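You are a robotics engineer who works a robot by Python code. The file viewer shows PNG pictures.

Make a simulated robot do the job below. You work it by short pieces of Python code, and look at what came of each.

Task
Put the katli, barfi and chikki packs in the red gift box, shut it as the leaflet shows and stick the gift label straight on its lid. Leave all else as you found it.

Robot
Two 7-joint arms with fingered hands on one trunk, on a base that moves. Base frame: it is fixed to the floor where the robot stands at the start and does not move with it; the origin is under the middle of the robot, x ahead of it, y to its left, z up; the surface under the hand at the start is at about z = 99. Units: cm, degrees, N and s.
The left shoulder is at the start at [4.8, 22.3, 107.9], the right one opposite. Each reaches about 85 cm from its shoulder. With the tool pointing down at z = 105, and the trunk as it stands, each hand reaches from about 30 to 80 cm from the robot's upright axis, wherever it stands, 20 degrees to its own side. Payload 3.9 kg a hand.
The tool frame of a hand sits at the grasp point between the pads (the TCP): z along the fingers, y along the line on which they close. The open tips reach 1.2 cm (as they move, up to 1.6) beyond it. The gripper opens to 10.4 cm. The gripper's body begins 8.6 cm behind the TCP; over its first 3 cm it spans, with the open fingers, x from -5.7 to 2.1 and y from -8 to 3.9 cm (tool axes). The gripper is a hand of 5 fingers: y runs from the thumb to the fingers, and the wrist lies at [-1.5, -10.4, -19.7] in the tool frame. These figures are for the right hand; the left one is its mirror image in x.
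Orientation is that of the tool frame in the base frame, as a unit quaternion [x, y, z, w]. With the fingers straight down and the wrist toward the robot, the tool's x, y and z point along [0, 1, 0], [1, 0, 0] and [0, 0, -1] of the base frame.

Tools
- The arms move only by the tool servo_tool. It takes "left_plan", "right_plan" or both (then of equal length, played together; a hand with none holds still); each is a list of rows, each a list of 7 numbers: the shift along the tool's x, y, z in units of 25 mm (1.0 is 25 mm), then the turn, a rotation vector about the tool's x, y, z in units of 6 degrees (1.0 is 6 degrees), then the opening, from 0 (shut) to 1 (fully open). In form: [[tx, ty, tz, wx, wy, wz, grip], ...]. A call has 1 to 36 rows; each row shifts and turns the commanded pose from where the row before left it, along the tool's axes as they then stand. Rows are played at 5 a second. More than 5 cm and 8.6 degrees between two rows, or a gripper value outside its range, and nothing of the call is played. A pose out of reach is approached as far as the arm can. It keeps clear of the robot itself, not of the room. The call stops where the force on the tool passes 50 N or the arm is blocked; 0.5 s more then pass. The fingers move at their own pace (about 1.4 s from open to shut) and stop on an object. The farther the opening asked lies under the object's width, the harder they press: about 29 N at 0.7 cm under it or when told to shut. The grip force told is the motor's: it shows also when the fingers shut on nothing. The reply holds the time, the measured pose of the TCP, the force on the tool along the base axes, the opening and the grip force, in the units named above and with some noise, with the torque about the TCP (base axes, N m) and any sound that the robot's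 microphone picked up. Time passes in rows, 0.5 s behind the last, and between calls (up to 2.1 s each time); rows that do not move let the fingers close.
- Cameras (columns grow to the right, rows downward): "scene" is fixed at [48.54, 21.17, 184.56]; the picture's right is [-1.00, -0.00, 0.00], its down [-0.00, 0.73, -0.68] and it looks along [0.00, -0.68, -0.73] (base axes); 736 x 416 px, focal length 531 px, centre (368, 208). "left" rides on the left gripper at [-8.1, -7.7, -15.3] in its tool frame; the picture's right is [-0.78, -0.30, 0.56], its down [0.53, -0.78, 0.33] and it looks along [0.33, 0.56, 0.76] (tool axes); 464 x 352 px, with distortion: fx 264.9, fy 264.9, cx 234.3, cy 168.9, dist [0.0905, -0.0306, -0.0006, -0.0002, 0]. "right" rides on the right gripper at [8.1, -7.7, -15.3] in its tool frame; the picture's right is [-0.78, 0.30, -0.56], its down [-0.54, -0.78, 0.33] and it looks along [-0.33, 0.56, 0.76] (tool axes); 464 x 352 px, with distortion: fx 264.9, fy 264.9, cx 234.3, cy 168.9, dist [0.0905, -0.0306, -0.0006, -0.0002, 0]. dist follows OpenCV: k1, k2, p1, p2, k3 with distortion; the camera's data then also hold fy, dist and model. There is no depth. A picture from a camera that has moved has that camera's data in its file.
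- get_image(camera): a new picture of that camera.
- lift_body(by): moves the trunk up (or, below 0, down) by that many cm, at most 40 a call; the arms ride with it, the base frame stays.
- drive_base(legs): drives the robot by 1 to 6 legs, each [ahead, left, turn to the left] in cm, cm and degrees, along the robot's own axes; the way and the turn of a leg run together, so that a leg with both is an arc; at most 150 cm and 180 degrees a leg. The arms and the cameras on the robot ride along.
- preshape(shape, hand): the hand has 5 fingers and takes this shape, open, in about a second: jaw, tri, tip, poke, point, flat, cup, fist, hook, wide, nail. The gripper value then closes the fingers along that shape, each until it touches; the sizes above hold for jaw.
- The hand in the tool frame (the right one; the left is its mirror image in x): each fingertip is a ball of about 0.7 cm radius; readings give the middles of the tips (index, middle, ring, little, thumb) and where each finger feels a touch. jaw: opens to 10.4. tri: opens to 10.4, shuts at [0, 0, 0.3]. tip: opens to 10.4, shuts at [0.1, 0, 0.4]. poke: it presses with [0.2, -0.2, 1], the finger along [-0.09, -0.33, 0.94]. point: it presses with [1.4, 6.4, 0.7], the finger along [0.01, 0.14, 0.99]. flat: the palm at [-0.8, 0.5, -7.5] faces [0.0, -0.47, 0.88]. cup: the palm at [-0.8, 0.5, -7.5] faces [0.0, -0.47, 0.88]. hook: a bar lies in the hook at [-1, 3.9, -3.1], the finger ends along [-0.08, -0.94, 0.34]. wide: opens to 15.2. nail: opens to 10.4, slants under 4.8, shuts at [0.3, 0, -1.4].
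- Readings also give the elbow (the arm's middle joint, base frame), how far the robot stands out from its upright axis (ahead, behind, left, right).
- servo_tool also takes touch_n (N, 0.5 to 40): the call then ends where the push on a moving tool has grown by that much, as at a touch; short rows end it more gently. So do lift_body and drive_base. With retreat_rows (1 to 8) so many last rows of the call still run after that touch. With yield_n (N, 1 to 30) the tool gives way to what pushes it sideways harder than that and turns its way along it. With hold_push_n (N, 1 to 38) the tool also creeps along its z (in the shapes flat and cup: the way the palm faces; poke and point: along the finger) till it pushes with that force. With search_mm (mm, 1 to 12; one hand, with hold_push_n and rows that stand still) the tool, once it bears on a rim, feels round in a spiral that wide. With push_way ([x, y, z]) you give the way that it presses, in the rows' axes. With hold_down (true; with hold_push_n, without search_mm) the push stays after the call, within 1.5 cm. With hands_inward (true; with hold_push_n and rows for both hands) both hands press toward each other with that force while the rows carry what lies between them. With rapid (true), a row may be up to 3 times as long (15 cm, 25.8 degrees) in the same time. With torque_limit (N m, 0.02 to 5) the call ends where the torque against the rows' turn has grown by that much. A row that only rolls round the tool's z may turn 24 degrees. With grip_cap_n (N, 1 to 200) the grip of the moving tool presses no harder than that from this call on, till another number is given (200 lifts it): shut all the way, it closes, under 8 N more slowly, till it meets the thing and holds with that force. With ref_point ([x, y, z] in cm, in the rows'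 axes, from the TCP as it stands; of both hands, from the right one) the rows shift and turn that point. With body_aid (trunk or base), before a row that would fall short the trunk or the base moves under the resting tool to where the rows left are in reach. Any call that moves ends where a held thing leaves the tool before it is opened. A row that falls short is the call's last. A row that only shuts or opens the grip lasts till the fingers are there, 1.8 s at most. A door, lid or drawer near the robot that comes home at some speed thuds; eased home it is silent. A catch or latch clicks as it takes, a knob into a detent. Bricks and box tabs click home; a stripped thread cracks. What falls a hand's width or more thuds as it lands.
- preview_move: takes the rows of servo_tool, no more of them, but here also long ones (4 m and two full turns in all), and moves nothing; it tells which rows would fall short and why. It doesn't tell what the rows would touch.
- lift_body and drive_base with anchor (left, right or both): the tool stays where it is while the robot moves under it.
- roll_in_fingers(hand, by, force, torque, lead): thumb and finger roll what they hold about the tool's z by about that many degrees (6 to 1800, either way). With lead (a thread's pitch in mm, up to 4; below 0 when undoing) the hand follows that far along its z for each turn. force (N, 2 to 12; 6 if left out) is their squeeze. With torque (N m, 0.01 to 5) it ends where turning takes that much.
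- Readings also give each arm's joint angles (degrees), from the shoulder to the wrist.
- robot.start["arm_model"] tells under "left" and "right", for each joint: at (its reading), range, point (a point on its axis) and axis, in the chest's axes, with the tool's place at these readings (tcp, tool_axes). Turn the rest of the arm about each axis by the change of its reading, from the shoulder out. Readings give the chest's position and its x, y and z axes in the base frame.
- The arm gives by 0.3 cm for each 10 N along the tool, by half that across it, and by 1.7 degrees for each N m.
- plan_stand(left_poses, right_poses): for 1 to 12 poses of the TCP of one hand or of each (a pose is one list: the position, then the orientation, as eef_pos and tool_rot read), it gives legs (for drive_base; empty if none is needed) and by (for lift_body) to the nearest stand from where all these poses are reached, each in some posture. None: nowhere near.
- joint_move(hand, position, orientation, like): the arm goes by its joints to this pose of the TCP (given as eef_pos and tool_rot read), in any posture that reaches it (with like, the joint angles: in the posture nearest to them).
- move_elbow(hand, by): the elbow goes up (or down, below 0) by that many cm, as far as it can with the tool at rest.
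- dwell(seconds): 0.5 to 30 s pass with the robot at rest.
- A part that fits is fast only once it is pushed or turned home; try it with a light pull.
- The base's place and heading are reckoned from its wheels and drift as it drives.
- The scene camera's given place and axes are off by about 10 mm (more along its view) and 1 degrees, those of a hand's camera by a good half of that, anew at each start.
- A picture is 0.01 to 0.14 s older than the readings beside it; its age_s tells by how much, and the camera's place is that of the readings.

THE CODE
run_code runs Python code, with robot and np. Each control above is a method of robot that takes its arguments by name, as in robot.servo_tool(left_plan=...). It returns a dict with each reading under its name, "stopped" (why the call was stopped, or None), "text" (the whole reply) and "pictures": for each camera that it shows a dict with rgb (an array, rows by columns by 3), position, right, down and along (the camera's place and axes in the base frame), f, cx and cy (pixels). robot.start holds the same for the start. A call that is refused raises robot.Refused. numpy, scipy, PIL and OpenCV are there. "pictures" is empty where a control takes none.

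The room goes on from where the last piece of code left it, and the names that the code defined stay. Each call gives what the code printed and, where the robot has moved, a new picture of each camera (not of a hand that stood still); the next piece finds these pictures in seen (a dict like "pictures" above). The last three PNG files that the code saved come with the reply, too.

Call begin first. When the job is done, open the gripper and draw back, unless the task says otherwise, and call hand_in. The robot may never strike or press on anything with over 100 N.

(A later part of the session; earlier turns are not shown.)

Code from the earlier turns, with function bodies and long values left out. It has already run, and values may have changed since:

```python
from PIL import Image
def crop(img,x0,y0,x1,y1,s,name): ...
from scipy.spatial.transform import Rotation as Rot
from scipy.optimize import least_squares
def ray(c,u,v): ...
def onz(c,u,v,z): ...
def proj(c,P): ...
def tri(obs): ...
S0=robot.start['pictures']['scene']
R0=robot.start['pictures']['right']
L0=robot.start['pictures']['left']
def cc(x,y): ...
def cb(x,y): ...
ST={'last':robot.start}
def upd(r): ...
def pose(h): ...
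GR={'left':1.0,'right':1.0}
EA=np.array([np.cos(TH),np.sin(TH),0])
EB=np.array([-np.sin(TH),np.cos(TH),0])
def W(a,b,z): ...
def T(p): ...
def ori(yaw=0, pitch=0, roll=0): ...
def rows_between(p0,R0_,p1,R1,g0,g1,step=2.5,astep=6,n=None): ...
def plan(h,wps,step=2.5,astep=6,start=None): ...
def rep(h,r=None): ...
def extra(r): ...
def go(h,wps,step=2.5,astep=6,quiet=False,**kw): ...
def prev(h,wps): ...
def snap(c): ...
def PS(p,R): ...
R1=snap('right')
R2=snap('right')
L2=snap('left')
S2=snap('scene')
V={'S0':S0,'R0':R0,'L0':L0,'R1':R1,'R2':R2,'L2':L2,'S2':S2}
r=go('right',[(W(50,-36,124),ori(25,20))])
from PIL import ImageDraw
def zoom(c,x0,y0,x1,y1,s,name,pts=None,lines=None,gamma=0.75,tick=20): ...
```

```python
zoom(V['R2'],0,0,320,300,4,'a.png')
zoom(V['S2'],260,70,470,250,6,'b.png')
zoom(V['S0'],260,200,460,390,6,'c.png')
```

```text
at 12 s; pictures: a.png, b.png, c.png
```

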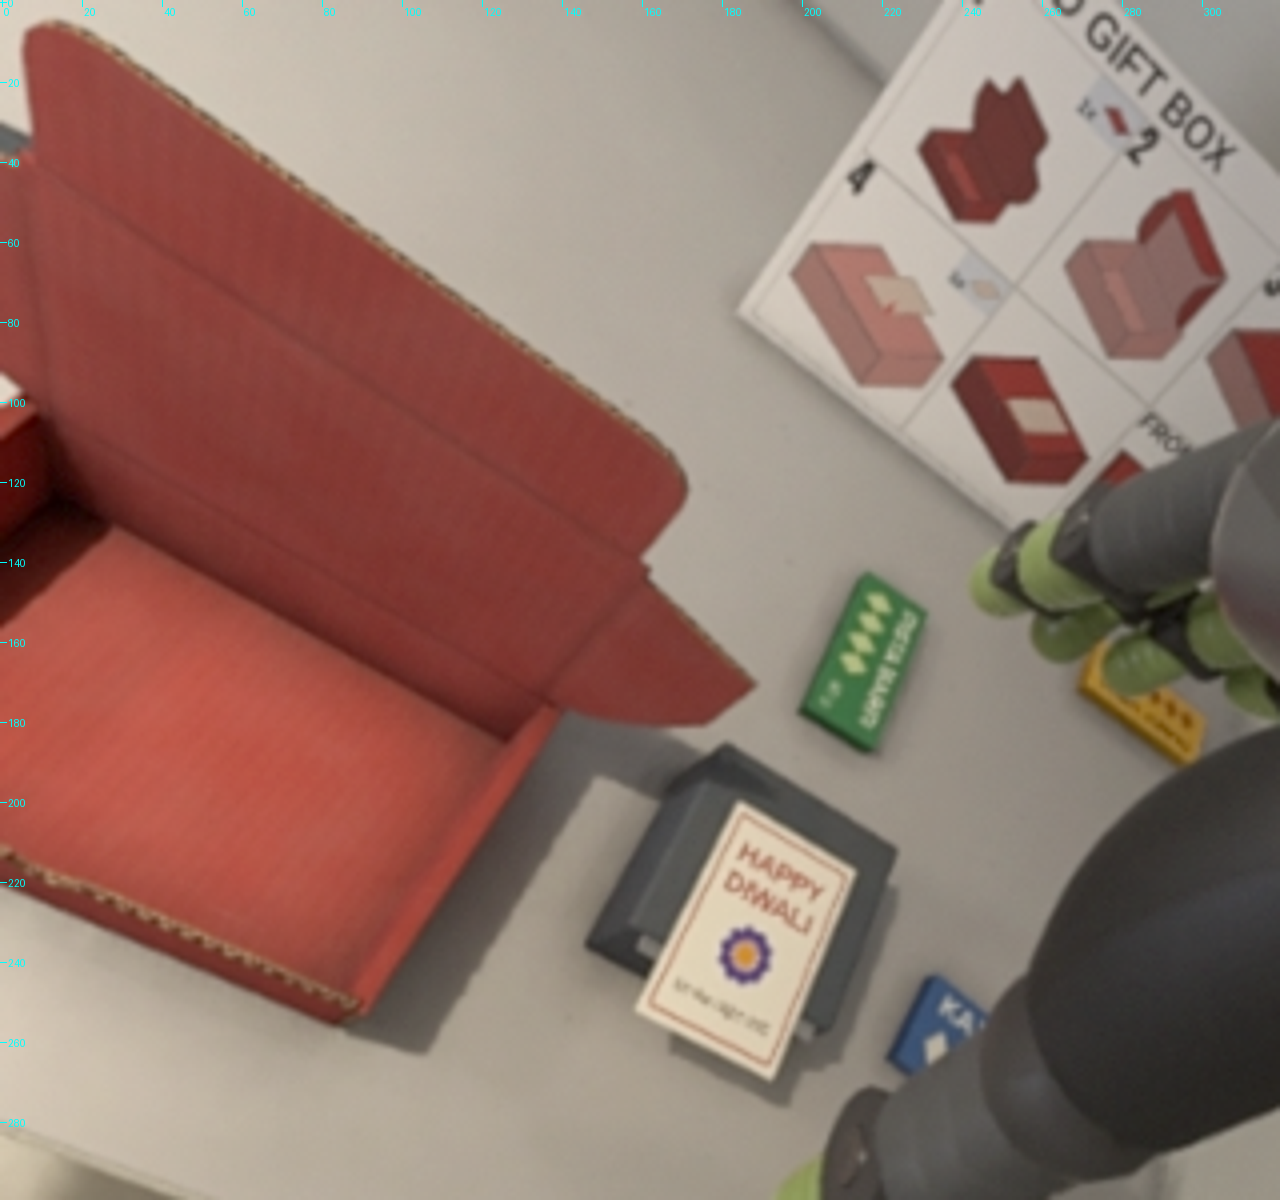

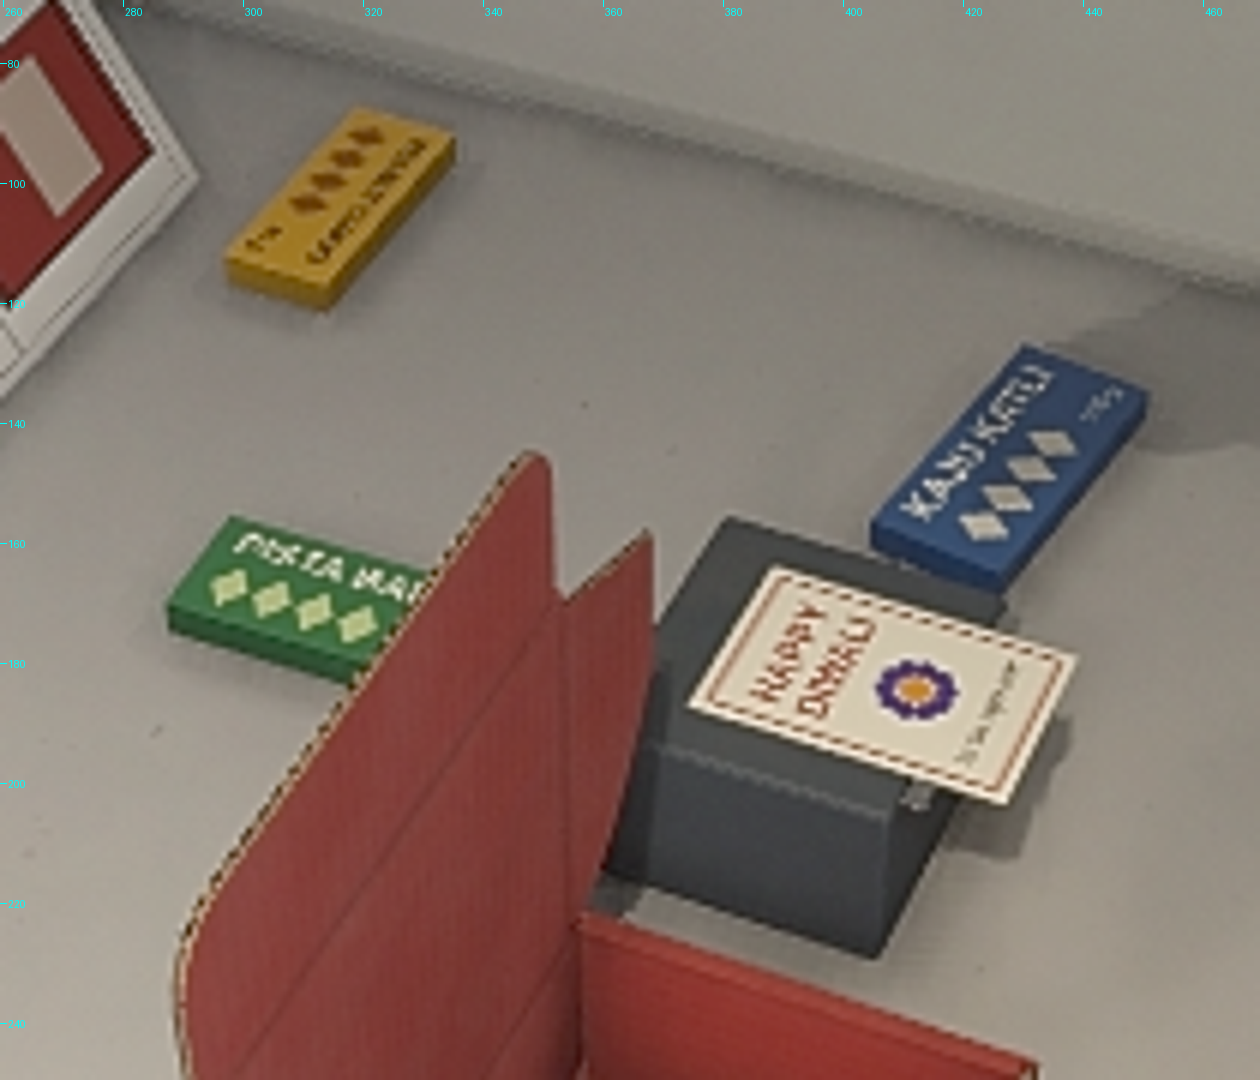

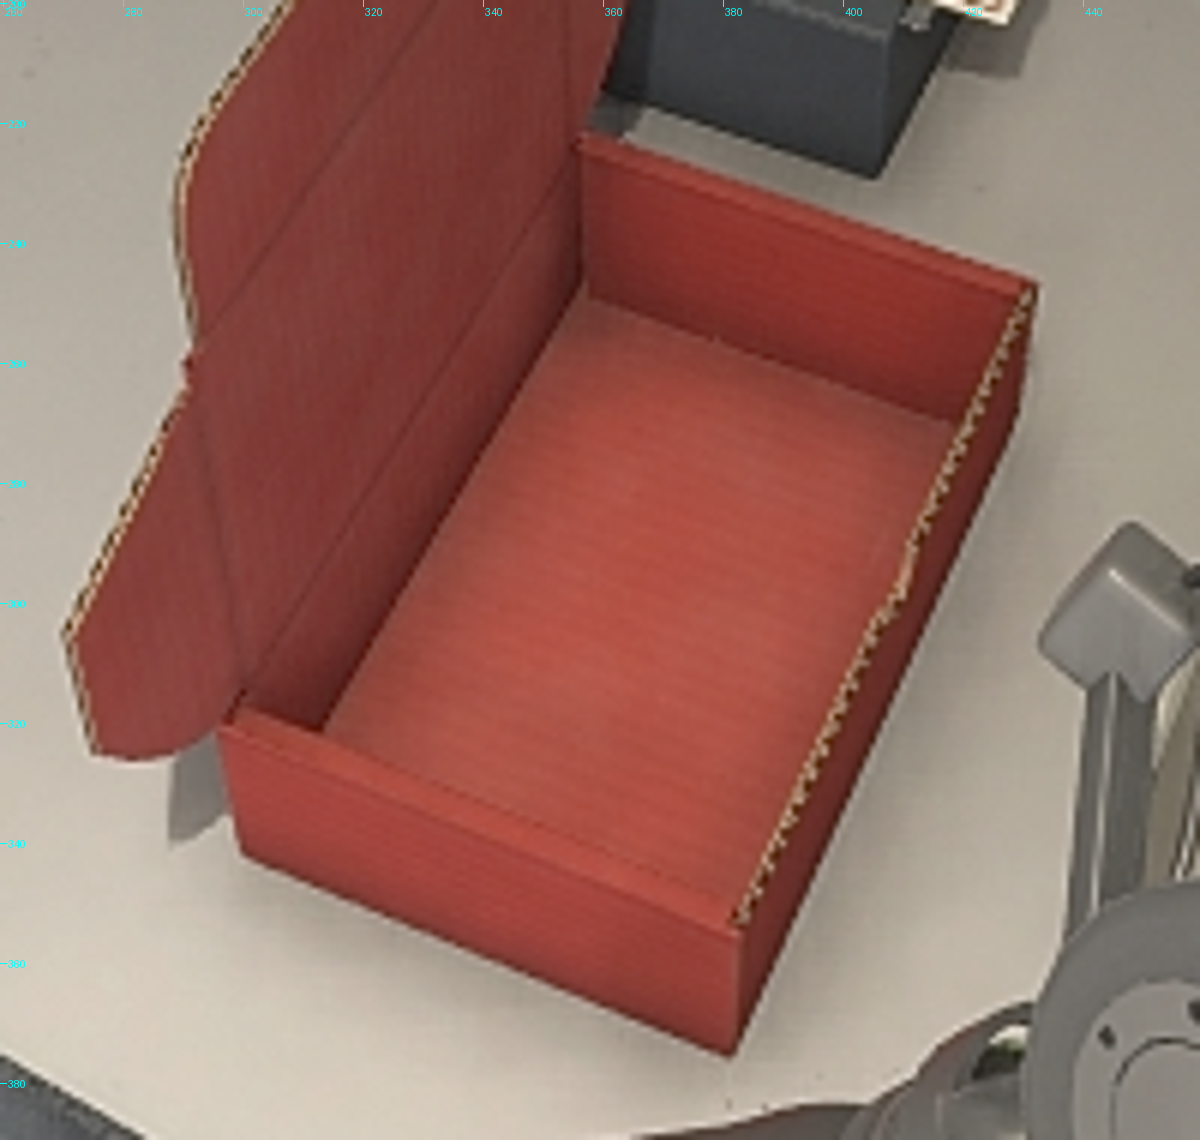

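```python
OBS=[]
def add(v,x0,y0,s,**pts):
    for n,(X,Y) in pts.items(): OBS.append((v,n,x0+X/s-.5,y0+Y/s-.5))
add('L3',180,0,4,lab_BL=(708,192),lab_FL=(975,153),lab_FR=(1068,8),lab_BR=(790,65),flower=(901,101),disp_FLb=(902,323),box_FRt=(988,344),box_FRb=(1018,475),box_FLb=(720,975),box_FLt=(643,897),box_BLt=(343,757),flapR_tip=(572,50),flapR_2=(618,155),flapL_tip=(100,718),flapL_2=(190,785),lid_R=(453,104),leaf_BR=(510,50),floor_BR=(660,458))
add('R3',0,0,4,lab_BL=(773,807),lab_BR=(905,956),lab_FR=(732,1182),lab_FL=(559,985),flower=(735,988),disp_FLb=(500,972),disp_BLt=(770,746),disp_BRt=(960,961),box_FRb=(103,933),box_FRt=(170,805),box_BRt=(592,624),flapR_tip=(866,520),flapR_2=(775,621),lid_R=(786,303),leaf_BL=(856,484),bar_BL=(949,723),bar_BR=(1008,789),bar_FL=(853,820),bar_FR=(925,890))
add('R1',0,0,4,lab_BL=(849,733),lab_BR=(986,822),lab_FR=(903,1065),lab_FL=(743,976),flower=(865,915),disp_FLb=(667,905),disp_BLt=(832,665),disp_BRt=(1027,799),box_FRt=(420,976),box_FRb=(385,996),box_BRt=(648,617),flapR_tip=(907,566),flapR_2=(830,627),lid_R=(791,399),bar_BL=(966,490))
add('R2',0,0,4,lab_BL=(738,800),lab_BR=(857,873),lab_FR=(773,1080),lab_FL=(636,1009),flower=(745,955),disp_FLb=(586,943),disp_BLt=(727,743),disp_BRt=(898,852),box_FRt=(366,1013),box_BRt=(562,711),flapR_tip=(757,685),flapR_2=(705,724),lid_R=(650,568),leaf_BL=(736,313),bar_BL=(868,573),bar_BR=(928,611),kat_BL=(934,976),bar_FL=(806,704),bar_FR=(877,741),lid_L=(28,152))
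add('S2',260,70,6,lab_BL=(688,706),lab_BR=(773,564),lab_FR=(1079,656),lab_FL=(1004,804),flower=(916,690),disp_FLb=(877,958),disp_BRt=(729,517),flapR_tip=(648,530),bar_BL=(167,605),bar_BR=(232,517),kat_BL=(871,522),leaf_BR=(199,179))
add('S0',260,200,6,box_FRt=(1039,285),box_FLt=(738,935),box_FLb=(732,1057),box_BLt=(219,725),flapL_tip=(63,636),flapL_2=(93,752),lid_L=(183,362),floor_BR=(585,290),box_FRb=(1020,415))
add('S0',90,0,5,leaf_BL=(535,1030))
add('R0',0,0,3,lab_BL=(757,622),lab_FL=(603,796),disp_FLb=(555,722),disp_BLt=(755,561),box_FRb=(303,706),box_BRt=(625,465),flapR_2=(778,506),lid_R=(822,266),leaf_BL=(829,246),kat_BL=(868,898))
CAL={'S':np.zeros(6),'R':np.zeros(6),'L':np.zeros(6)}
def corr(c,x):
    M=np.array([c['right'],c['down'],c['along']],float).T
    U,_,Vt=np.linalg.svd(M);M=U@Vt
    M2=M@Rot.from_rotvec(np.radians(x[3:6])).as_matrix()
    return {**c,'position':np.array(c['position'])+M@x[:3],'right':M2[:,0],'down':M2[:,1],'along':M2[:,2]}
def BA():
    names=sorted({o[1] for o in OBS}); names=[n for n in names if sum(o[1]==n for o in OBS)>1]
    P0=np.array([tri([(V[v],u,w) for v,m,u,w in OBS if m==n])[0] for n in names])
    ob=[o for o in OBS if o[1] in names]
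    def res(x):
        cal={'S':x[:6],'R':x[6:12],'L':x[12:18]};P=dict(zip(names,x[18:].reshape(-1,3)))
        cs={v:corr(V[v],cal[v[0]]) for v in {o[0] for o in ob}}
        r=[(proj(cs[v],P[n])[0]-[u,w])/0.6 for v,n,u,w in ob]
        pr=np.concatenate([x[:6]/[.8,.8,1.2,.7,.7,.7],x[6:12]/[.4,.4,.6,.45,.45,.45],x[12:18]/[.4,.4,.6,.45,.45,.45]])
        zs=np.array([P[n][2] for n in ('box_FRb','box_FLb','disp_FLb','leaf_BL','leaf_BR')])
        return np.concatenate([np.ravel(r),pr,(zs-zs.mean())/0.15])
    s=least_squares(res,np.concatenate([np.zeros(18),P0.ravel()]),loss='soft_l1')
    x=s.x;CAL.update(S=x[:6],R=x[6:12],L=x[12:18])
    e=s.fun[:2*len(ob)].reshape(-1,2)*.6
    print('rms',np.sqrt((e**2).mean()),CAL)
    for o,ee in zip(ob,e):
        if np.linalg.norm(ee)>1.3: print('bad',o[:2],ee)
    return dict(zip(names,x[18:].reshape(-1,3)))
PT=BA()
for n,p in PT.items(): print(n,T(p))
```

```text
rms 0.33745673301476214 {'S': array([ 0.14,  0.17,  0.11, -0.26, -0.71, -0.37]), 'R': array([-0.02,  0.45,  0.12, -0.14,  0.14,  0.39]), 'L': array([-1.02, -0.  , -0.13, -0.41, -0.18,  0.19])}
bad ('S2', 'kat_BL') [0.05 1.74]
bad ('R0', 'kat_BL') [1.3  0.05]
bar_BL [ 89.31 -35.59 100.47]
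bar_BR [ 89.48 -40.96 100.42]
bar_FL [ 77.9  -35.85  99.58]
bar_FR [ 78.26 -41.11  99.79]
box_BLt [ 66.12   1.11 106.77]
box_BRt [ 65.93 -22.93 106.61]
box_FLb [50.62  1.14 99.24]
box_FLt [ 50.53   1.22 106.78]
box_FRb [ 50.54 -22.86  99.16]
box_FRt [ 50.39 -22.94 106.45]
disp_BLt [ 69.15 -30.9  106.29]
disp_BRt [ 69.09 -42.76 106.22]
disp_FLb [ 58.45 -30.85  99.19]
flapL_2 [ 66.09   6.28 113.46]
flapL_tip [ 66.05   6.29 118.99]
flapR_2 [ 65.95 -28.19 113.2 ]
flapR_tip [ 65.92 -28.19 118.68]
floor_BR [ 65.46 -21.67  99.99]
flower [ 59.6  -36.78 106.48]
kat_BL [ 66.41 -51.13  99.41]
lab_BL [ 66.57 -32.92 106.51]
lab_BR [ 66.47 -40.72 106.65]
lab_FL [ 55.05 -32.93 106.38]
lab_FR [ 55.02 -40.71 106.36]
leaf_BL [102.66 -18.78  99.33]
leaf_BR [102.43 -61.34  99.26]
lid_L [ 66.12  -0.31 121.62]
lid_R [ 65.88 -21.79 121.76]
at 12 s; pictures: none, as the robot has not moved
```

```python
def cam(name):
    c=snap(name); return corr(c,CAL[name[0].upper()])
SC=corr(S2,CAL['S'])
f=lambda X,Y:(260+X/6-.5,70+Y/6-.5)
for z in (100.7,101.2):
    print('chikki',[T(onz(SC,*f(*p),z)) for p in [(226,260),(327,288),(457,137),(355,106)]])
    print('katli',[T(onz(SC,*f(*p),z)) for p in [(871,522),(1002,572),(1150,393),(1026,343)]])
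print('bottoms',[T(onz(SC,*f(*p),99.2)) for p in [(228,286),(327,312),(168,632),(871,551)]])
print('edge',[T(onz(SC,*p,99.2)) for p in [(525,130),(490,225),(452,345)]],'wall',[T(onz(SC,*p,99.2)) for p in [(330,83),(420,106),(520,131)]])
prev('left',[(W(30,28,120),ori(-95,0))])
r=go('left',[(W(30,28,120),ori(-95,0))])
```

```text
chikki [array([ 97.39, -55.03, 100.7 ]), array([ 92.54, -55.02, 100.7 ]), array([ 92.22, -66.92, 100.7 ]), array([ 97.48, -67.24, 100.7 ])]
katli [array([ 66.18, -50.33, 100.7 ]), array([ 60.53, -49.65, 100.7 ]), array([ 58.54, -62.13, 100.7 ]), array([ 64.23, -63.19, 100.7 ])]
chikki [array([ 97.03, -54.47, 101.2 ]), array([ 92.2 , -54.46, 101.2 ]), array([ 91.89, -66.29, 101.2 ]), array([ 97.12, -66.61, 101.2 ])]
katli [array([ 66. , -49.8, 101.2]), array([ 60.38, -49.12, 101.2 ]), array([ 58.41, -61.53, 101.2 ]), array([ 64.06, -62.58, 101.2 ])]
bottoms [array([ 97.53, -55.13,  99.2 ]), array([ 92.78, -55.23,  99.2 ]), array([ 89.31, -35.33,  99.2 ]), array([ 66.1 , -50.33,  99.2 ])]
edge [array([ 42.53, -73.11,  99.2 ]), array([ 42.48, -38.91,  99.2 ]), array([41.44, -9.07, 99.2 ])] wall [array([ 96.59, -72.14,  99.2 ]), array([ 70.08, -72.07,  99.2 ]), array([ 43.59, -72.22,  99.2 ])]
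every row is in reach
left fingertips at the last pose, as now bent (base frame): [[35.3, 9.6, 119.7], [36.8, 8.7, 119.6], [38.3, 7.8, 120.0], [39.7, 7.4, 121.9], [41.3, 19.7, 119.8]]
  > left joints allow a turn about the tool's z of: [100.0, -250.0]
left T [ 29.88  28.27 120.04] z [-0.01 -0.   -1.  ] y [-0.09 -1.    0.  ] F [ 0.32 -0.51 -0.4 ] w 10.39 gf 0.0 q [  90.   37.  -51.   90.  124. -107.  -48.] el [ 10.39  48.7  121.12] stop None
at 16 s; pictures: scene, left
```

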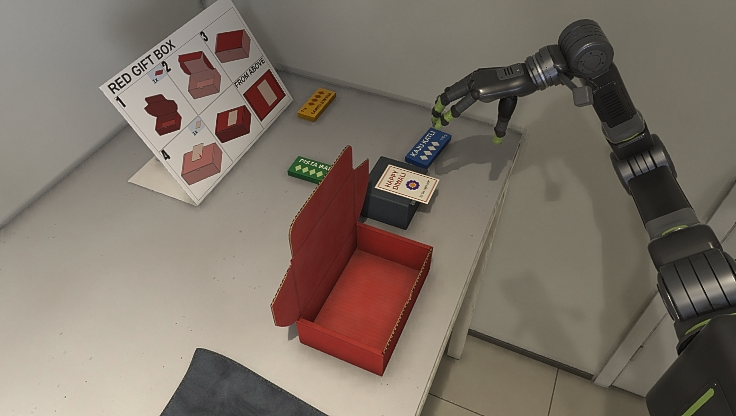

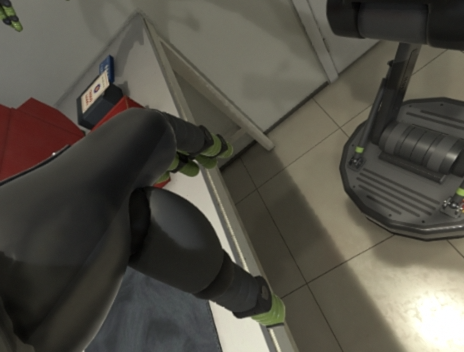

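```python
c=cam('left');zoom(c,230,0,464,260,4,'a.png',gamma=0.6)
for p in [(341,170),(350,200),(385,232),(430,240),(345,148)]:
    print(p,onz(c,*p,8),onz(c,*p,20))
print('leg',T(onz(c,271,148,0)))
print('trunk',[onz(c,328,20,z) for z in (90,100,110)],[onz(c,335,36,z) for z in (90,100,110)])
for a,b in [(20,-25),(24,-25),(28,-25)]:
    pass
for pit in (0,5,10):
  for yw in (0,-10):
    print(pit,yw,robot.plan_stand(right_poses=[PS(W(95,-60,99.8),ori(yw,pit))])['text'].replace('\n',' '))
```

```text
(341, 170) [ 12.75 -26.97   8.  ] [ 14.88 -22.13  20.  ]
(350, 200) [ 23.24 -15.76   8.  ] [ 24.39 -11.98  20.  ]
(385, 232) [27.67  2.31  8.  ] [28.41  4.39 20.  ]
(430, 240) [21.73 15.25  8.  ] [23.02 16.12 20.  ]
(345, 148) [  2.21 -31.56   8.  ] [  5.33 -26.29  20.  ]
leg [ 45.84 -62.01   0.  ]
trunk [array([ -0.31, -15.31,  90.  ]), array([  7.49,  -6.63, 100.  ]), array([ 15.29,   2.05, 110.  ])] [array([  3.07, -11.28,  90.  ]), array([ 10.14,  -3.48, 100.  ]), array([ 17.2 ,   4.33, 110.  ])]
0 0 legs: [[22.5, -30.0, 0.0]] by: 0.0
0 -10 legs: [[22.5, -30.0, 0.0]] by: 0.0
5 0 legs: [[22.5, -30.0, 0.0]] by: 0.0
5 -10 legs: [[15.0, -30.0, 0.0]] by: 0.0
10 0 legs: [[15.0, -30.0, 0.0]] by: 0.0
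10 -10 legs: [[22.5, -22.5, 0.0]] by: 0.0
at 16 s; pictures: scene, a.png
```

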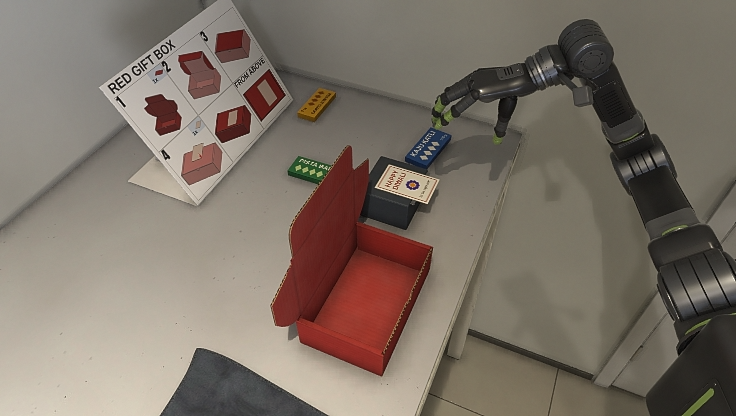

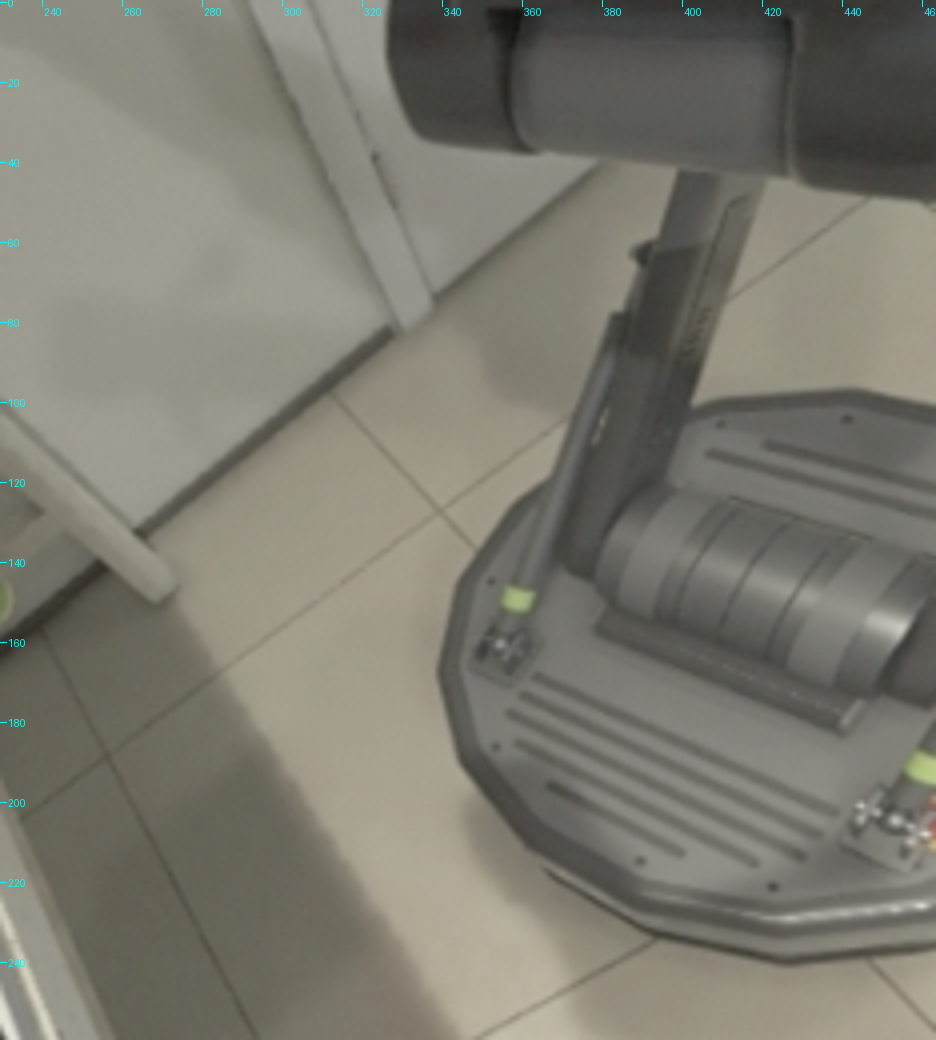

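```python
r=upd(robot.preshape(shape='tri',hand='right'));print(r['right_fingertips'])
prev('right',[(W(62.4,-56,116),ori(-8.8,0)),(W(62.4,-56,100.8),ori(-8.8,0))])
r=go('right',[(W(62.4,-56,118),ori(-8.8,0),0.78),(W(62.4,-56,109),None)])
print(r['right_fingertips'])
c=cam('right');V['R4']=snap('right')
zoom(c,100,100,400,352,4,'a.png',lines=[[W(66.18,-50.33,100.7),W(60.53,-49.65,100.7),W(58.54,-62.13,100.7),W(64.23,-63.19,100.7),W(66.18,-50.33,100.7)]])
```

```text
[[0.89, 5.81, 0.29], [-0.92, 5.81, 0.43], [-2.56, -0.71, -5.28], [-3.62, -0.9, -5.69], [-0.1, -5.88, 0.18]]
every row is in reach
right fingertips at the last pose, as now bent (base frame): [[41.4, -78.0, 100.5], [40.5, -79.6, 100.4], [34.1, -77.5, 106.1], [33.3, -78.4, 106.5], [30.9, -72.7, 100.6]]
  > right joints allow a turn about the tool's z of: [110.0, -40.0]
right T [ 62.53 -55.93 108.99] z [ 0. -0. -1.] y [ 0.99 -0.15  0.  ] F [-0.35  0.83 -0.6 ] w 8.64 gf 9.6 q [ 121.   93. -101.   64.   79.  -69.    1.] el [ 23.15 -49.97 120.45] stop None
[[0.88, 4.81, 0.56], [-0.93, 4.8, 0.4], [-2.59, -0.66, -5.51], [-3.68, -0.78, -6.23], [0.02, -4.78, 0.26]]
at 20 s; pictures: scene, right, a.png
```

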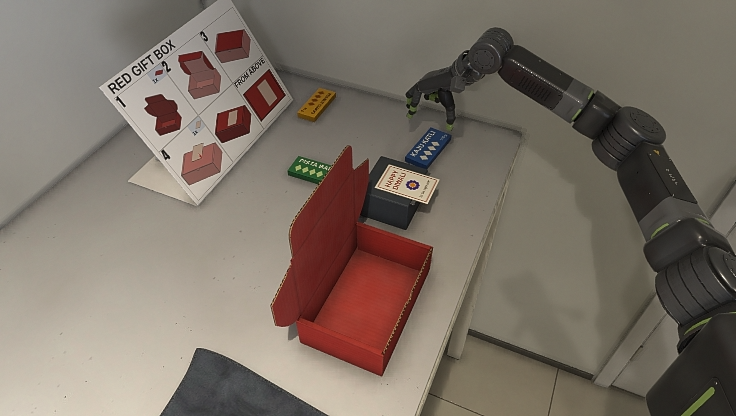

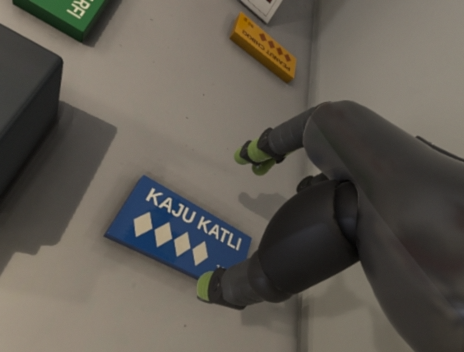

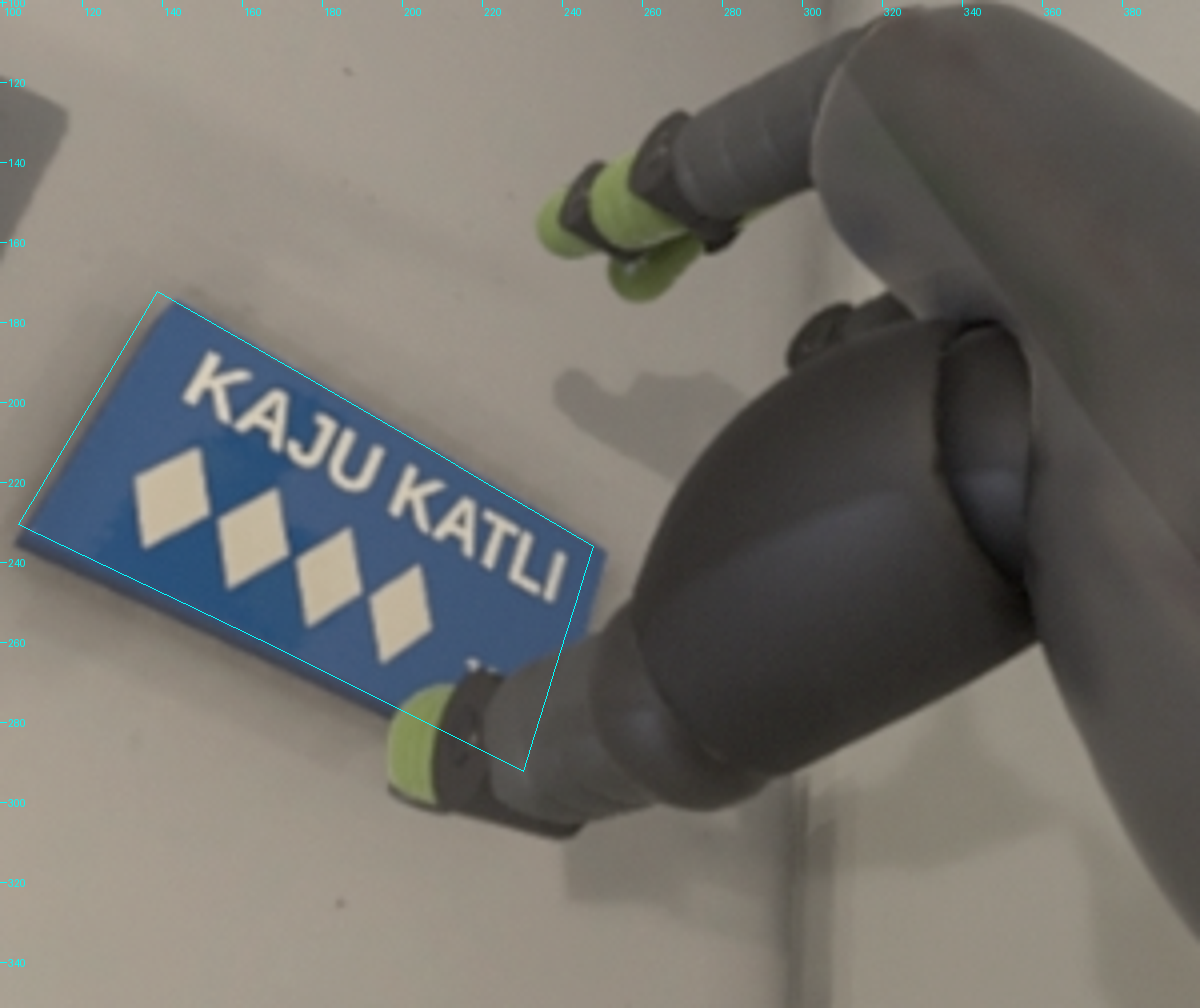

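```python
r=go('right',[(W(62.2,-56.5,102.5),ori(-8.8,0))])
r=go('right',[(W(62.2,-56.5,99.8),ori(-8.8,0))],step=0.3,touch_n=3)
print(r['text'])
```

```text
> right joints allow a turn about the tool's z of: [110.0, -40.0]
right T [ 62.04 -56.53 102.5 ] z [ 0.  0. -1.] y [ 0.99 -0.16  0.  ] F [ 0.3 -0.2  0.1] w 8.14 gf 0.1 q [ 115.   96. -106.   66.   83.  -59.    2.] el [ 21.8  -50.59 119.13] stop None
  > right_touch: [-, [-1.21, 4.95, 1.23], -, -, -]
  > right joints allow a turn about the tool's z of: [110.0, -40.0]
  > stopped in row 10 (right hand): the force on the tool changed by as much as was asked; the commanded pose now lies on the row's line, as far along as the tool got
right T [ 62.25 -56.68 100.3 ] z [-0. -0. -1.] y [ 0.99 -0.15 -0.  ] F [0.27 0.65 1.1 ] w 8.14 gf 0.0 q [ 113.   95. -108.   65.   85.  -55.    2.] el [ 21.91 -50.61 119.23] stop stopped in row 10 (right hand): the force on the tool changed by as much as was asked; the commanded pose now lies on the row's line, as far along as the tool got
time_s: 23.8
left_eef_pos: [38.47, 14.51, 119.99]
left_tool_rot: [0.971, -0.241, -0.003, 0.0]
left_contact_force: [-0.6, -0.2, -0.1]
left_moment: [-0.01, 0.03, -0.01]
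left_gripper_width: 10.39
left_gripper_force: 0.0
left_shape: jaw
left_fingertips: [[-0.68, 5.77, 0.23], [1.1, 5.9, 0.37], [2.78, 5.98, 0.0], [4.34, 5.71, -1.94], [0.03, -5.84, 0.15]]
left_joint angles: [89.9, 37.2, -50.9, 90.3, 124.2, -107.4, -48.3]
left_elbow: [28.48, 40.88, 121.14]
right_eef_pos: [35.56, -76.31, 100.3]
right_tool_rot: [0.873, 0.488, -0.003, 0.0]
right_contact_force: [0.5, 0.5, 1.1]
right_moment: [-0.04, 0.0, -0.01]
right_gripper_width: 8.14
right_gripper_force: 0.0
right_shape: tri
right_fingertips: [[0.84, 4.62, 0.36], [-0.93, 4.8, 0.4], [-2.5, -0.66, -5.63], [-3.65, -0.83, -6.23], [0.01, -4.96, 0.31]]
right_touch: [-, [-1.21, 4.95, 1.23], -, -, -]
right_joint angles: [112.7, 95.3, -108.5, 65.3, 85.3, -55.0, 2.4]
right_elbow: [0.68, -55.14, 119.23]
right joints allow a turn about the tool's z of: [110.0, -40.0]
trunk travel left (down, up): [-31.8, 7.3]
robot x, y, heading: [0.18, -0.34, 0.2]
stands out: [50.6, 35.7, 48.7, 82.8]
chest position: [-2.38, -0.22, 120.42]
chest axes: [[0.9998, 0.0, -0.0213], [0.0, 1.0, 0.0019], [0.0213, -0.0019, 0.9998]]
stopped in row 10 (right hand): the force on the tool changed by as much as was asked; the commanded pose now lies on the row's line, as far along as the tool got
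at 24 s; pictures: scene, right
```

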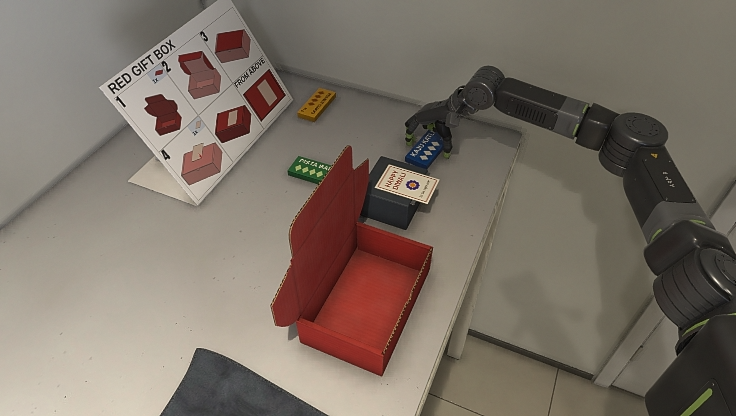

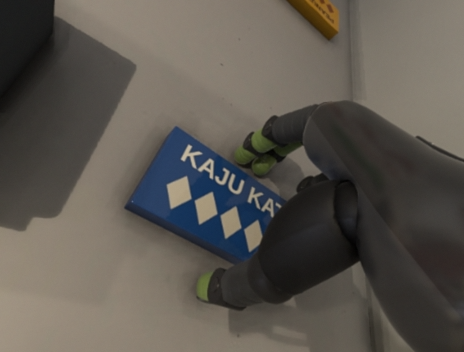

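```python
def grip(h,g,n=1,**kw):
    r=upd(robot.servo_tool(**{h+'_plan':[[0,0,0,0,0,0,float(g)]]*n},**kw));GR[h]=g;extra(r);rep(h);print('  tips',r[h+'_fingertips']);return r
r=go('right',[(W(62.25,-56.6,100.5),ori(-8.8,0))],quiet=True)
r=grip('right',0.3,3,grip_cap_n=10)
r=go('right',[(W(62.25,-56.6,106),None)],step=1)
print(r['right_fingertips'])
```

```text
> right_touch: [[0.92, 2.8, 0.44], [-0.88, 2.8, 0.44], -, -, [0.02, -2.99, 0.38]]
  > right joints allow a turn about the tool's z of: [110.0, -40.0]
right T [ 62.33 -56.39 100.44] z [-0.01  0.01 -1.  ] y [ 0.99 -0.15 -0.01] F [0.91 0.16 0.4 ] w 5.18 gf 10.0 q [ 113.   95. -108.   66.   86.  -56.    2.] el [ 21.97 -50.68 119.47] stop None
  tips [[0.93, 3.35, 0.34], [-0.82, 3.31, 0.38], [-2.48, -0.58, -6.45], [-3.71, -0.6, -7.02], [0.09, -3.5, 0.31]]
  > right_touch: [[0.86, 2.78, 0.37], [-0.86, 2.87, 0.42], -, -, [-0.02, -3.01, 0.34]]
  > right joints allow a turn about the tool's z of: [110.0, -40.0]
right T [ 62.12 -56.71 106.07] z [-0.    0.01 -1.  ] y [ 0.99 -0.15 -0.  ] F [0.21 0.52 0.1 ] w 5.17 gf 9.8 q [ 116.   94. -100.   64.   82.  -66.    0.] el [ 22.42 -50.59 119.77] stop None
[[0.93, 3.35, 0.34], [-0.82, 3.31, 0.38], [-2.52, -0.33, -6.53], [-3.71, -0.6, -7.02], [-0.11, -3.47, 0.2]]
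at 28 s; pictures: scene, right
```

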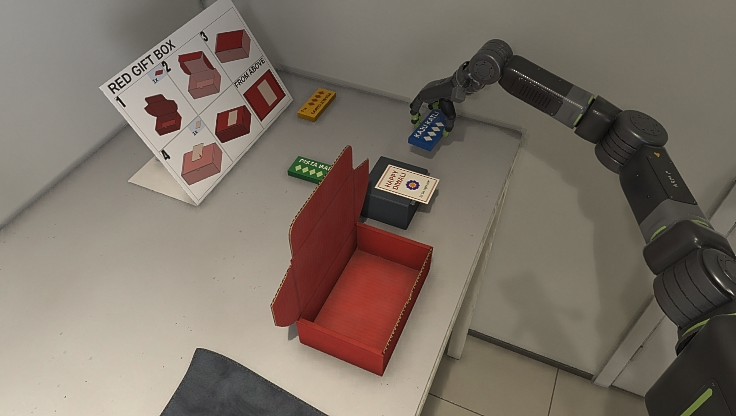

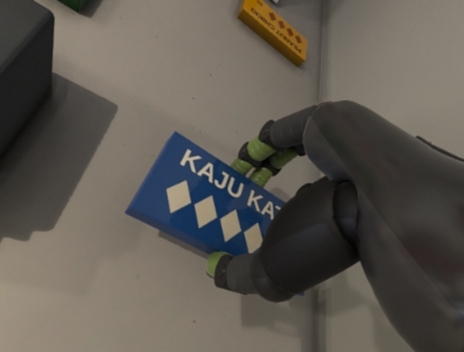

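```python
wp=[(W(62,-56.6,113),None),(W(55.5,-48,113),ori(0,0)),(W(56.5,-10.9,113),ori(0,0)),(W(57.8,-10.9,109),ori(0,0))]
prev('right',wp+[(W(58,-10.9,101),ori(0,0))])
r=go('right',wp,step=2)
```

```text
every row is in reach
right fingertips at the last pose, as now bent (base frame): [[52.7, -32.8, 100.5], [52.0, -34.5, 100.5], [48.0, -34.5, 107.4], [47.3, -35.5, 107.9], [46.1, -31.1, 100.6]]
  > right_touch: [[0.96, 2.72, 0.35], [-0.95, 2.81, 0.41], -, -, [0.05, -3.01, 0.26]]
  > right joints allow a turn about the tool's z of: [130.0, -200.0]
right T [ 57.75 -10.83 108.91] z [ 0.  0. -1.] y [1. 0. 0.] F [ 0.02  0.22 -1.  ] w 5.18 gf 10.4 q [111.  63. -99. 112.  66. -83.  72.] el [ 35.42 -40.06 125.63] stop None
at 35 s; pictures: scene, right
```

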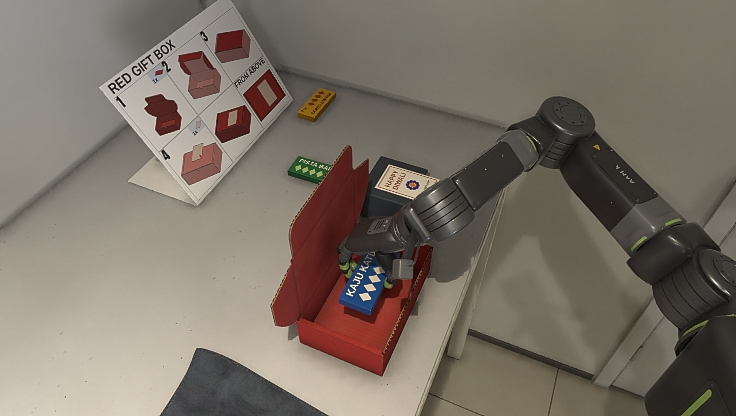

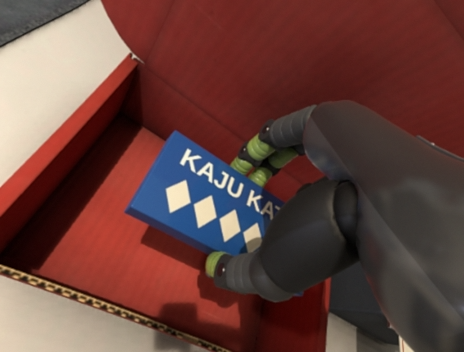

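```python
r=go('right',[(W(58.4,-10.9,102.5),ori(0,0))],step=0.6,touch_n=3)
if not r['stopped']: r=go('right',[(W(58.4,-10.9,100.3),ori(0,0))],step=0.25,touch_n=2.5)
```

```text
> right_touch: [[0.96, 2.79, 0.41], [-0.84, 2.81, 0.33], -, -, [0.03, -2.99, 0.33]]
  > right joints allow a turn about the tool's z of: [130.0, -210.0]
right T [ 58.41 -10.93 102.6 ] z [ 0.  0. -1.] y [1. 0. 0.] F [ 0.87  0.26 -1.5 ] w 5.18 gf 10.1 q [ 104.   64. -102.  112.   59.  -76.   76.] el [ 35.66 -40.53 123.54] stop None
  > right_touch: [[0.95, 2.8, 0.43], [-0.93, 2.83, 0.4], -, -, [-0.01, -2.96, 0.3]]
  > right joints allow a turn about the tool's z of: [120.0, -210.0]
  > stopped in row 10 (right hand): the force on the tool changed by as much as was asked; the commanded pose now lies on the row's line, as far along as the tool got
right T [ 58.36 -10.95 100.68] z [-0.01 -0.   -1.  ] y [ 1.    0.   -0.01] F [-0.01 -0.76 -0.5 ] w 5.18 gf 9.8 q [ 101.   64. -103.  112.   57.  -74.   77.] el [ 35.87 -40.17 123.09] stop stopped in row 10 (right hand): the force on the tool changed by as much as was asked; the commanded pose now lies on the row's line, as far along as the tool got
at 41 s; pictures: scene, right
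```

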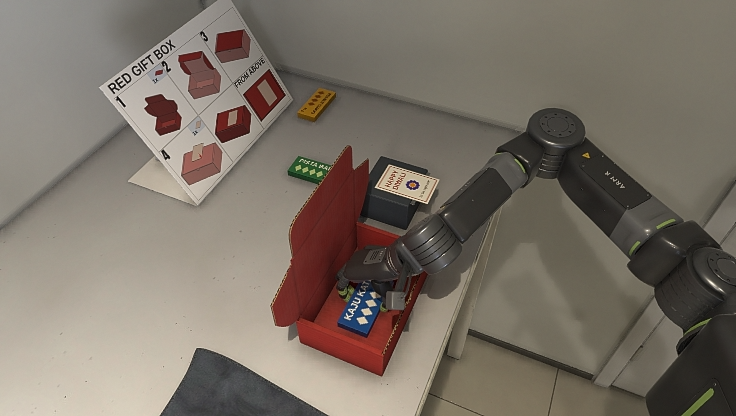

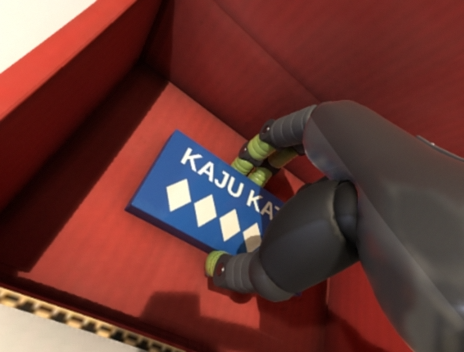

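```python
r=grip('right',0.65,2)
r=go('right',[(W(58.2,-10.9,106),None),(W(56,-10.9,116),None)],step=1.2)
```

```text
> right joints allow a turn about the tool's z of: [120.0, -210.0]
right T [ 58.33 -11.05 100.69] z [-0.01 -0.   -1.  ] y [ 1.    0.   -0.01] F [0.65 1.03 0.  ] w 6.71 gf 0.1 q [ 101.   64. -103.  112.   57.  -74.   77.] el [ 35.76 -40.19 123.07] stop None
  tips [[0.94, 4.15, 0.46], [-0.84, 4.14, 0.39], [-2.51, -0.72, -5.41], [-3.69, -0.85, -6.19], [0.07, -4.14, 0.29]]
  > right joints allow a turn about the tool's z of: [120.0, -150.0]
right T [ 56.04 -10.82 115.93] z [-0. -0. -1.] y [ 1. -0. -0.] F [ 0.14 -0.59  0.2 ] w 6.71 gf 0.0 q [114.  62. -91. 111.  72. -92.  68.] el [ 35.2  -39.77 127.97] stop None
at 46 s; pictures: scene, right
```

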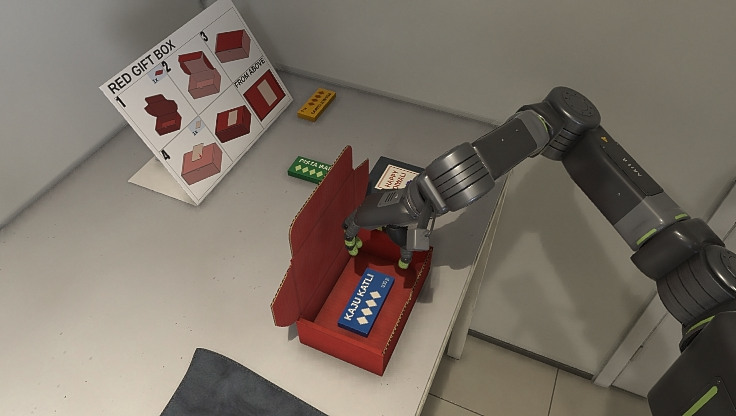

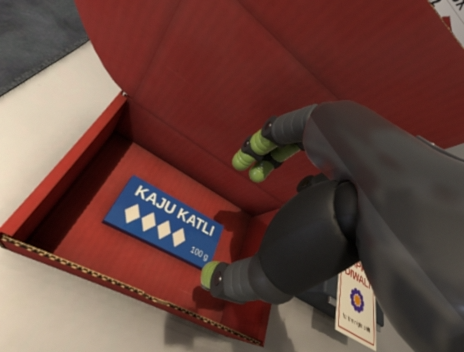

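```python
r=go('left',[(W(26,40,120),ori(-40,0))])
wp=[(W(54,-14,120),ori(0,0),0.8),(W(56,-26,120),ori(0,0))]
r=go('right',wp)
print(r['stands out'])
```

```text
> left joints allow a turn about the tool's z of: [110.0, -200.0]
left T [ 25.84  39.93 120.03] z [ 0.  0. -1.] y [ 0.76 -0.65  0.  ] F [-0.97  1.54  0.2 ] w 10.39 gf 0.0 q [ 90.  66. -52. 104. 113. -91. -17.] el [ -4.65  53.91 121.48] stop None
  > right joints allow a turn about the tool's z of: [100.0, -120.0]
right T [ 56.05 -26.23 119.96] z [-0. -0. -1.] y [ 1. -0. -0.] F [-0.23  0.55 -0.9 ] w 8.3 gf 0.0 q [118.  80. -83. 106.  76. -95.  44.] el [ 28.6  -46.82 123.88] stop None
[48.4, 35.5, 59.0, 60.8]
at 52 s; pictures: scene, right, left
```

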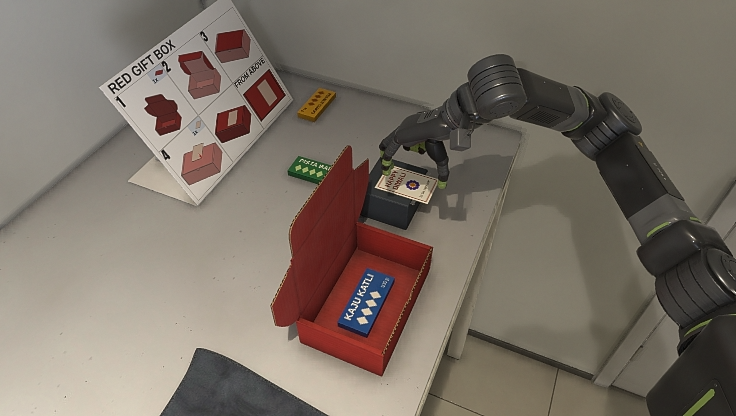

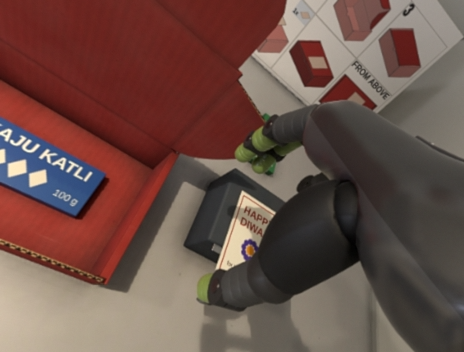

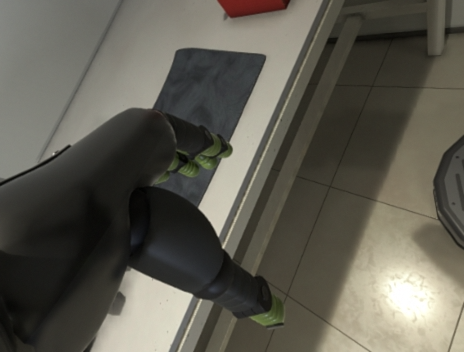

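```python
c=cam('left');zoom(c,200,0,464,352,3,'a.png',gamma=0.55)
def onb(c,u,v,b):
    o,d=ray(c,u,v);return o+d*(b-o@EB)/(d@EB)
def ona(c,u,v,a):
    o,d=ray(c,u,v);return o+d*(a-o@EA)/(d@EA)
print('leg',T(onz(c,435,53,0)))
for p in [(352,17),(400,7),(425,5)]: print(p,T(onb(c,*p,-62)))
```

```text
leg [ 44.98 -61.78   0.  ]
(352, 17) [ 77.04 -62.    28.48]
(400, 7) [ 56.99 -62.    30.21]
(425, 5) [ 48.34 -62.    29.38]
at 52 s; pictures: a.png
```

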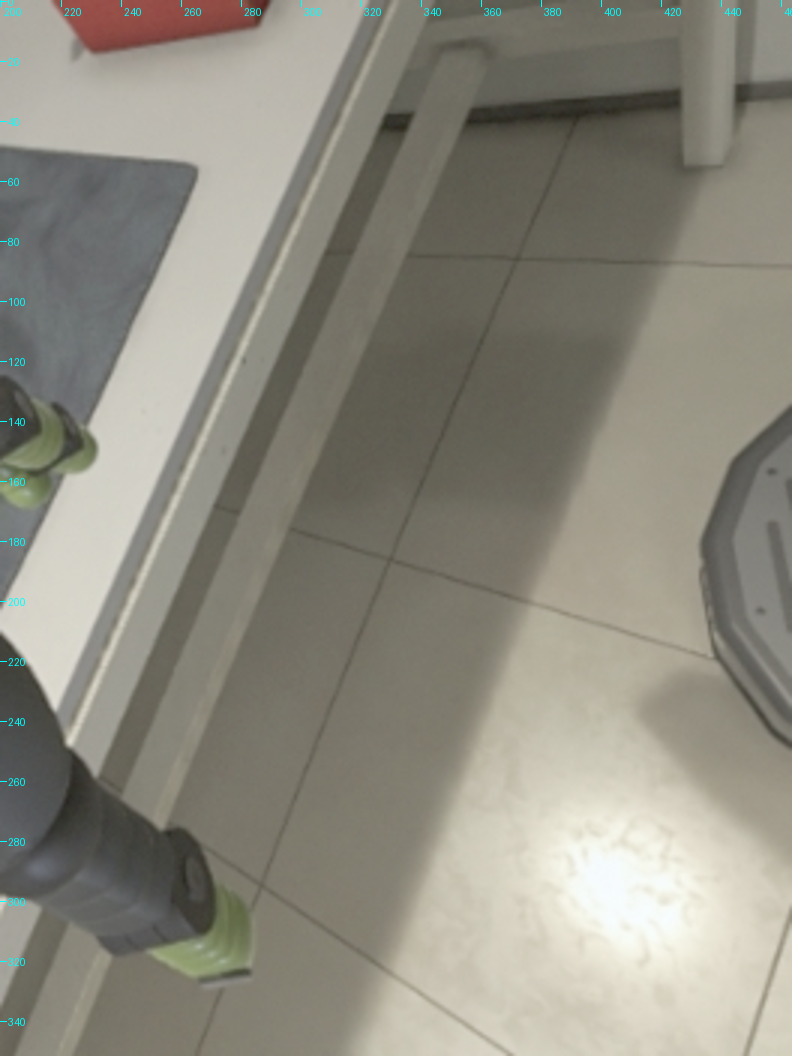

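```python
def drive(*ds,**kw):
    hd=np.radians(ST['last']['robot x, y, heading'][2]);legs=[]
    for d in ds:
        v=W(d[0],d[1],0);v=Rot.from_euler('z',-hd).apply(v);t=d[2] if len(d)>2 else 0
        legs.append([float(v[0]),float(v[1]),float(t)]);hd+=np.radians(t)
    r=upd(robot.drive_base(legs=legs,**kw));extra(r);x=r['robot x, y, heading'];print('robot',T([x[0],x[1],0]),x[2]);rep('right');rep('left');return r
r=drive((0,-14),(20,0))
```

```text
robot [ 19.06 -13.85   0.  ] 0.2
right T [ 75.56 -39.95 119.79] z [-0. -0. -1.] y [ 1.  0. -0.] F [-0.43  0.25 -0.4 ] w 8.3 gf 0.1 q [118.  80. -83. 106.  76. -95.  44.] el [ 47.89 -61.23 124.06] stop None
left T [ 45.4   25.86 120.14] z [ 0.  0. -1.] y [ 0.76 -0.64 -0.  ] F [-0.62 -0.59  0.8 ] w 10.39 gf 0.0 q [ 91.  66. -52. 104. 113. -91. -17.] el [ 14.45  39.78 121.66] stop None
at 55 s; pictures: scene, right, left
```

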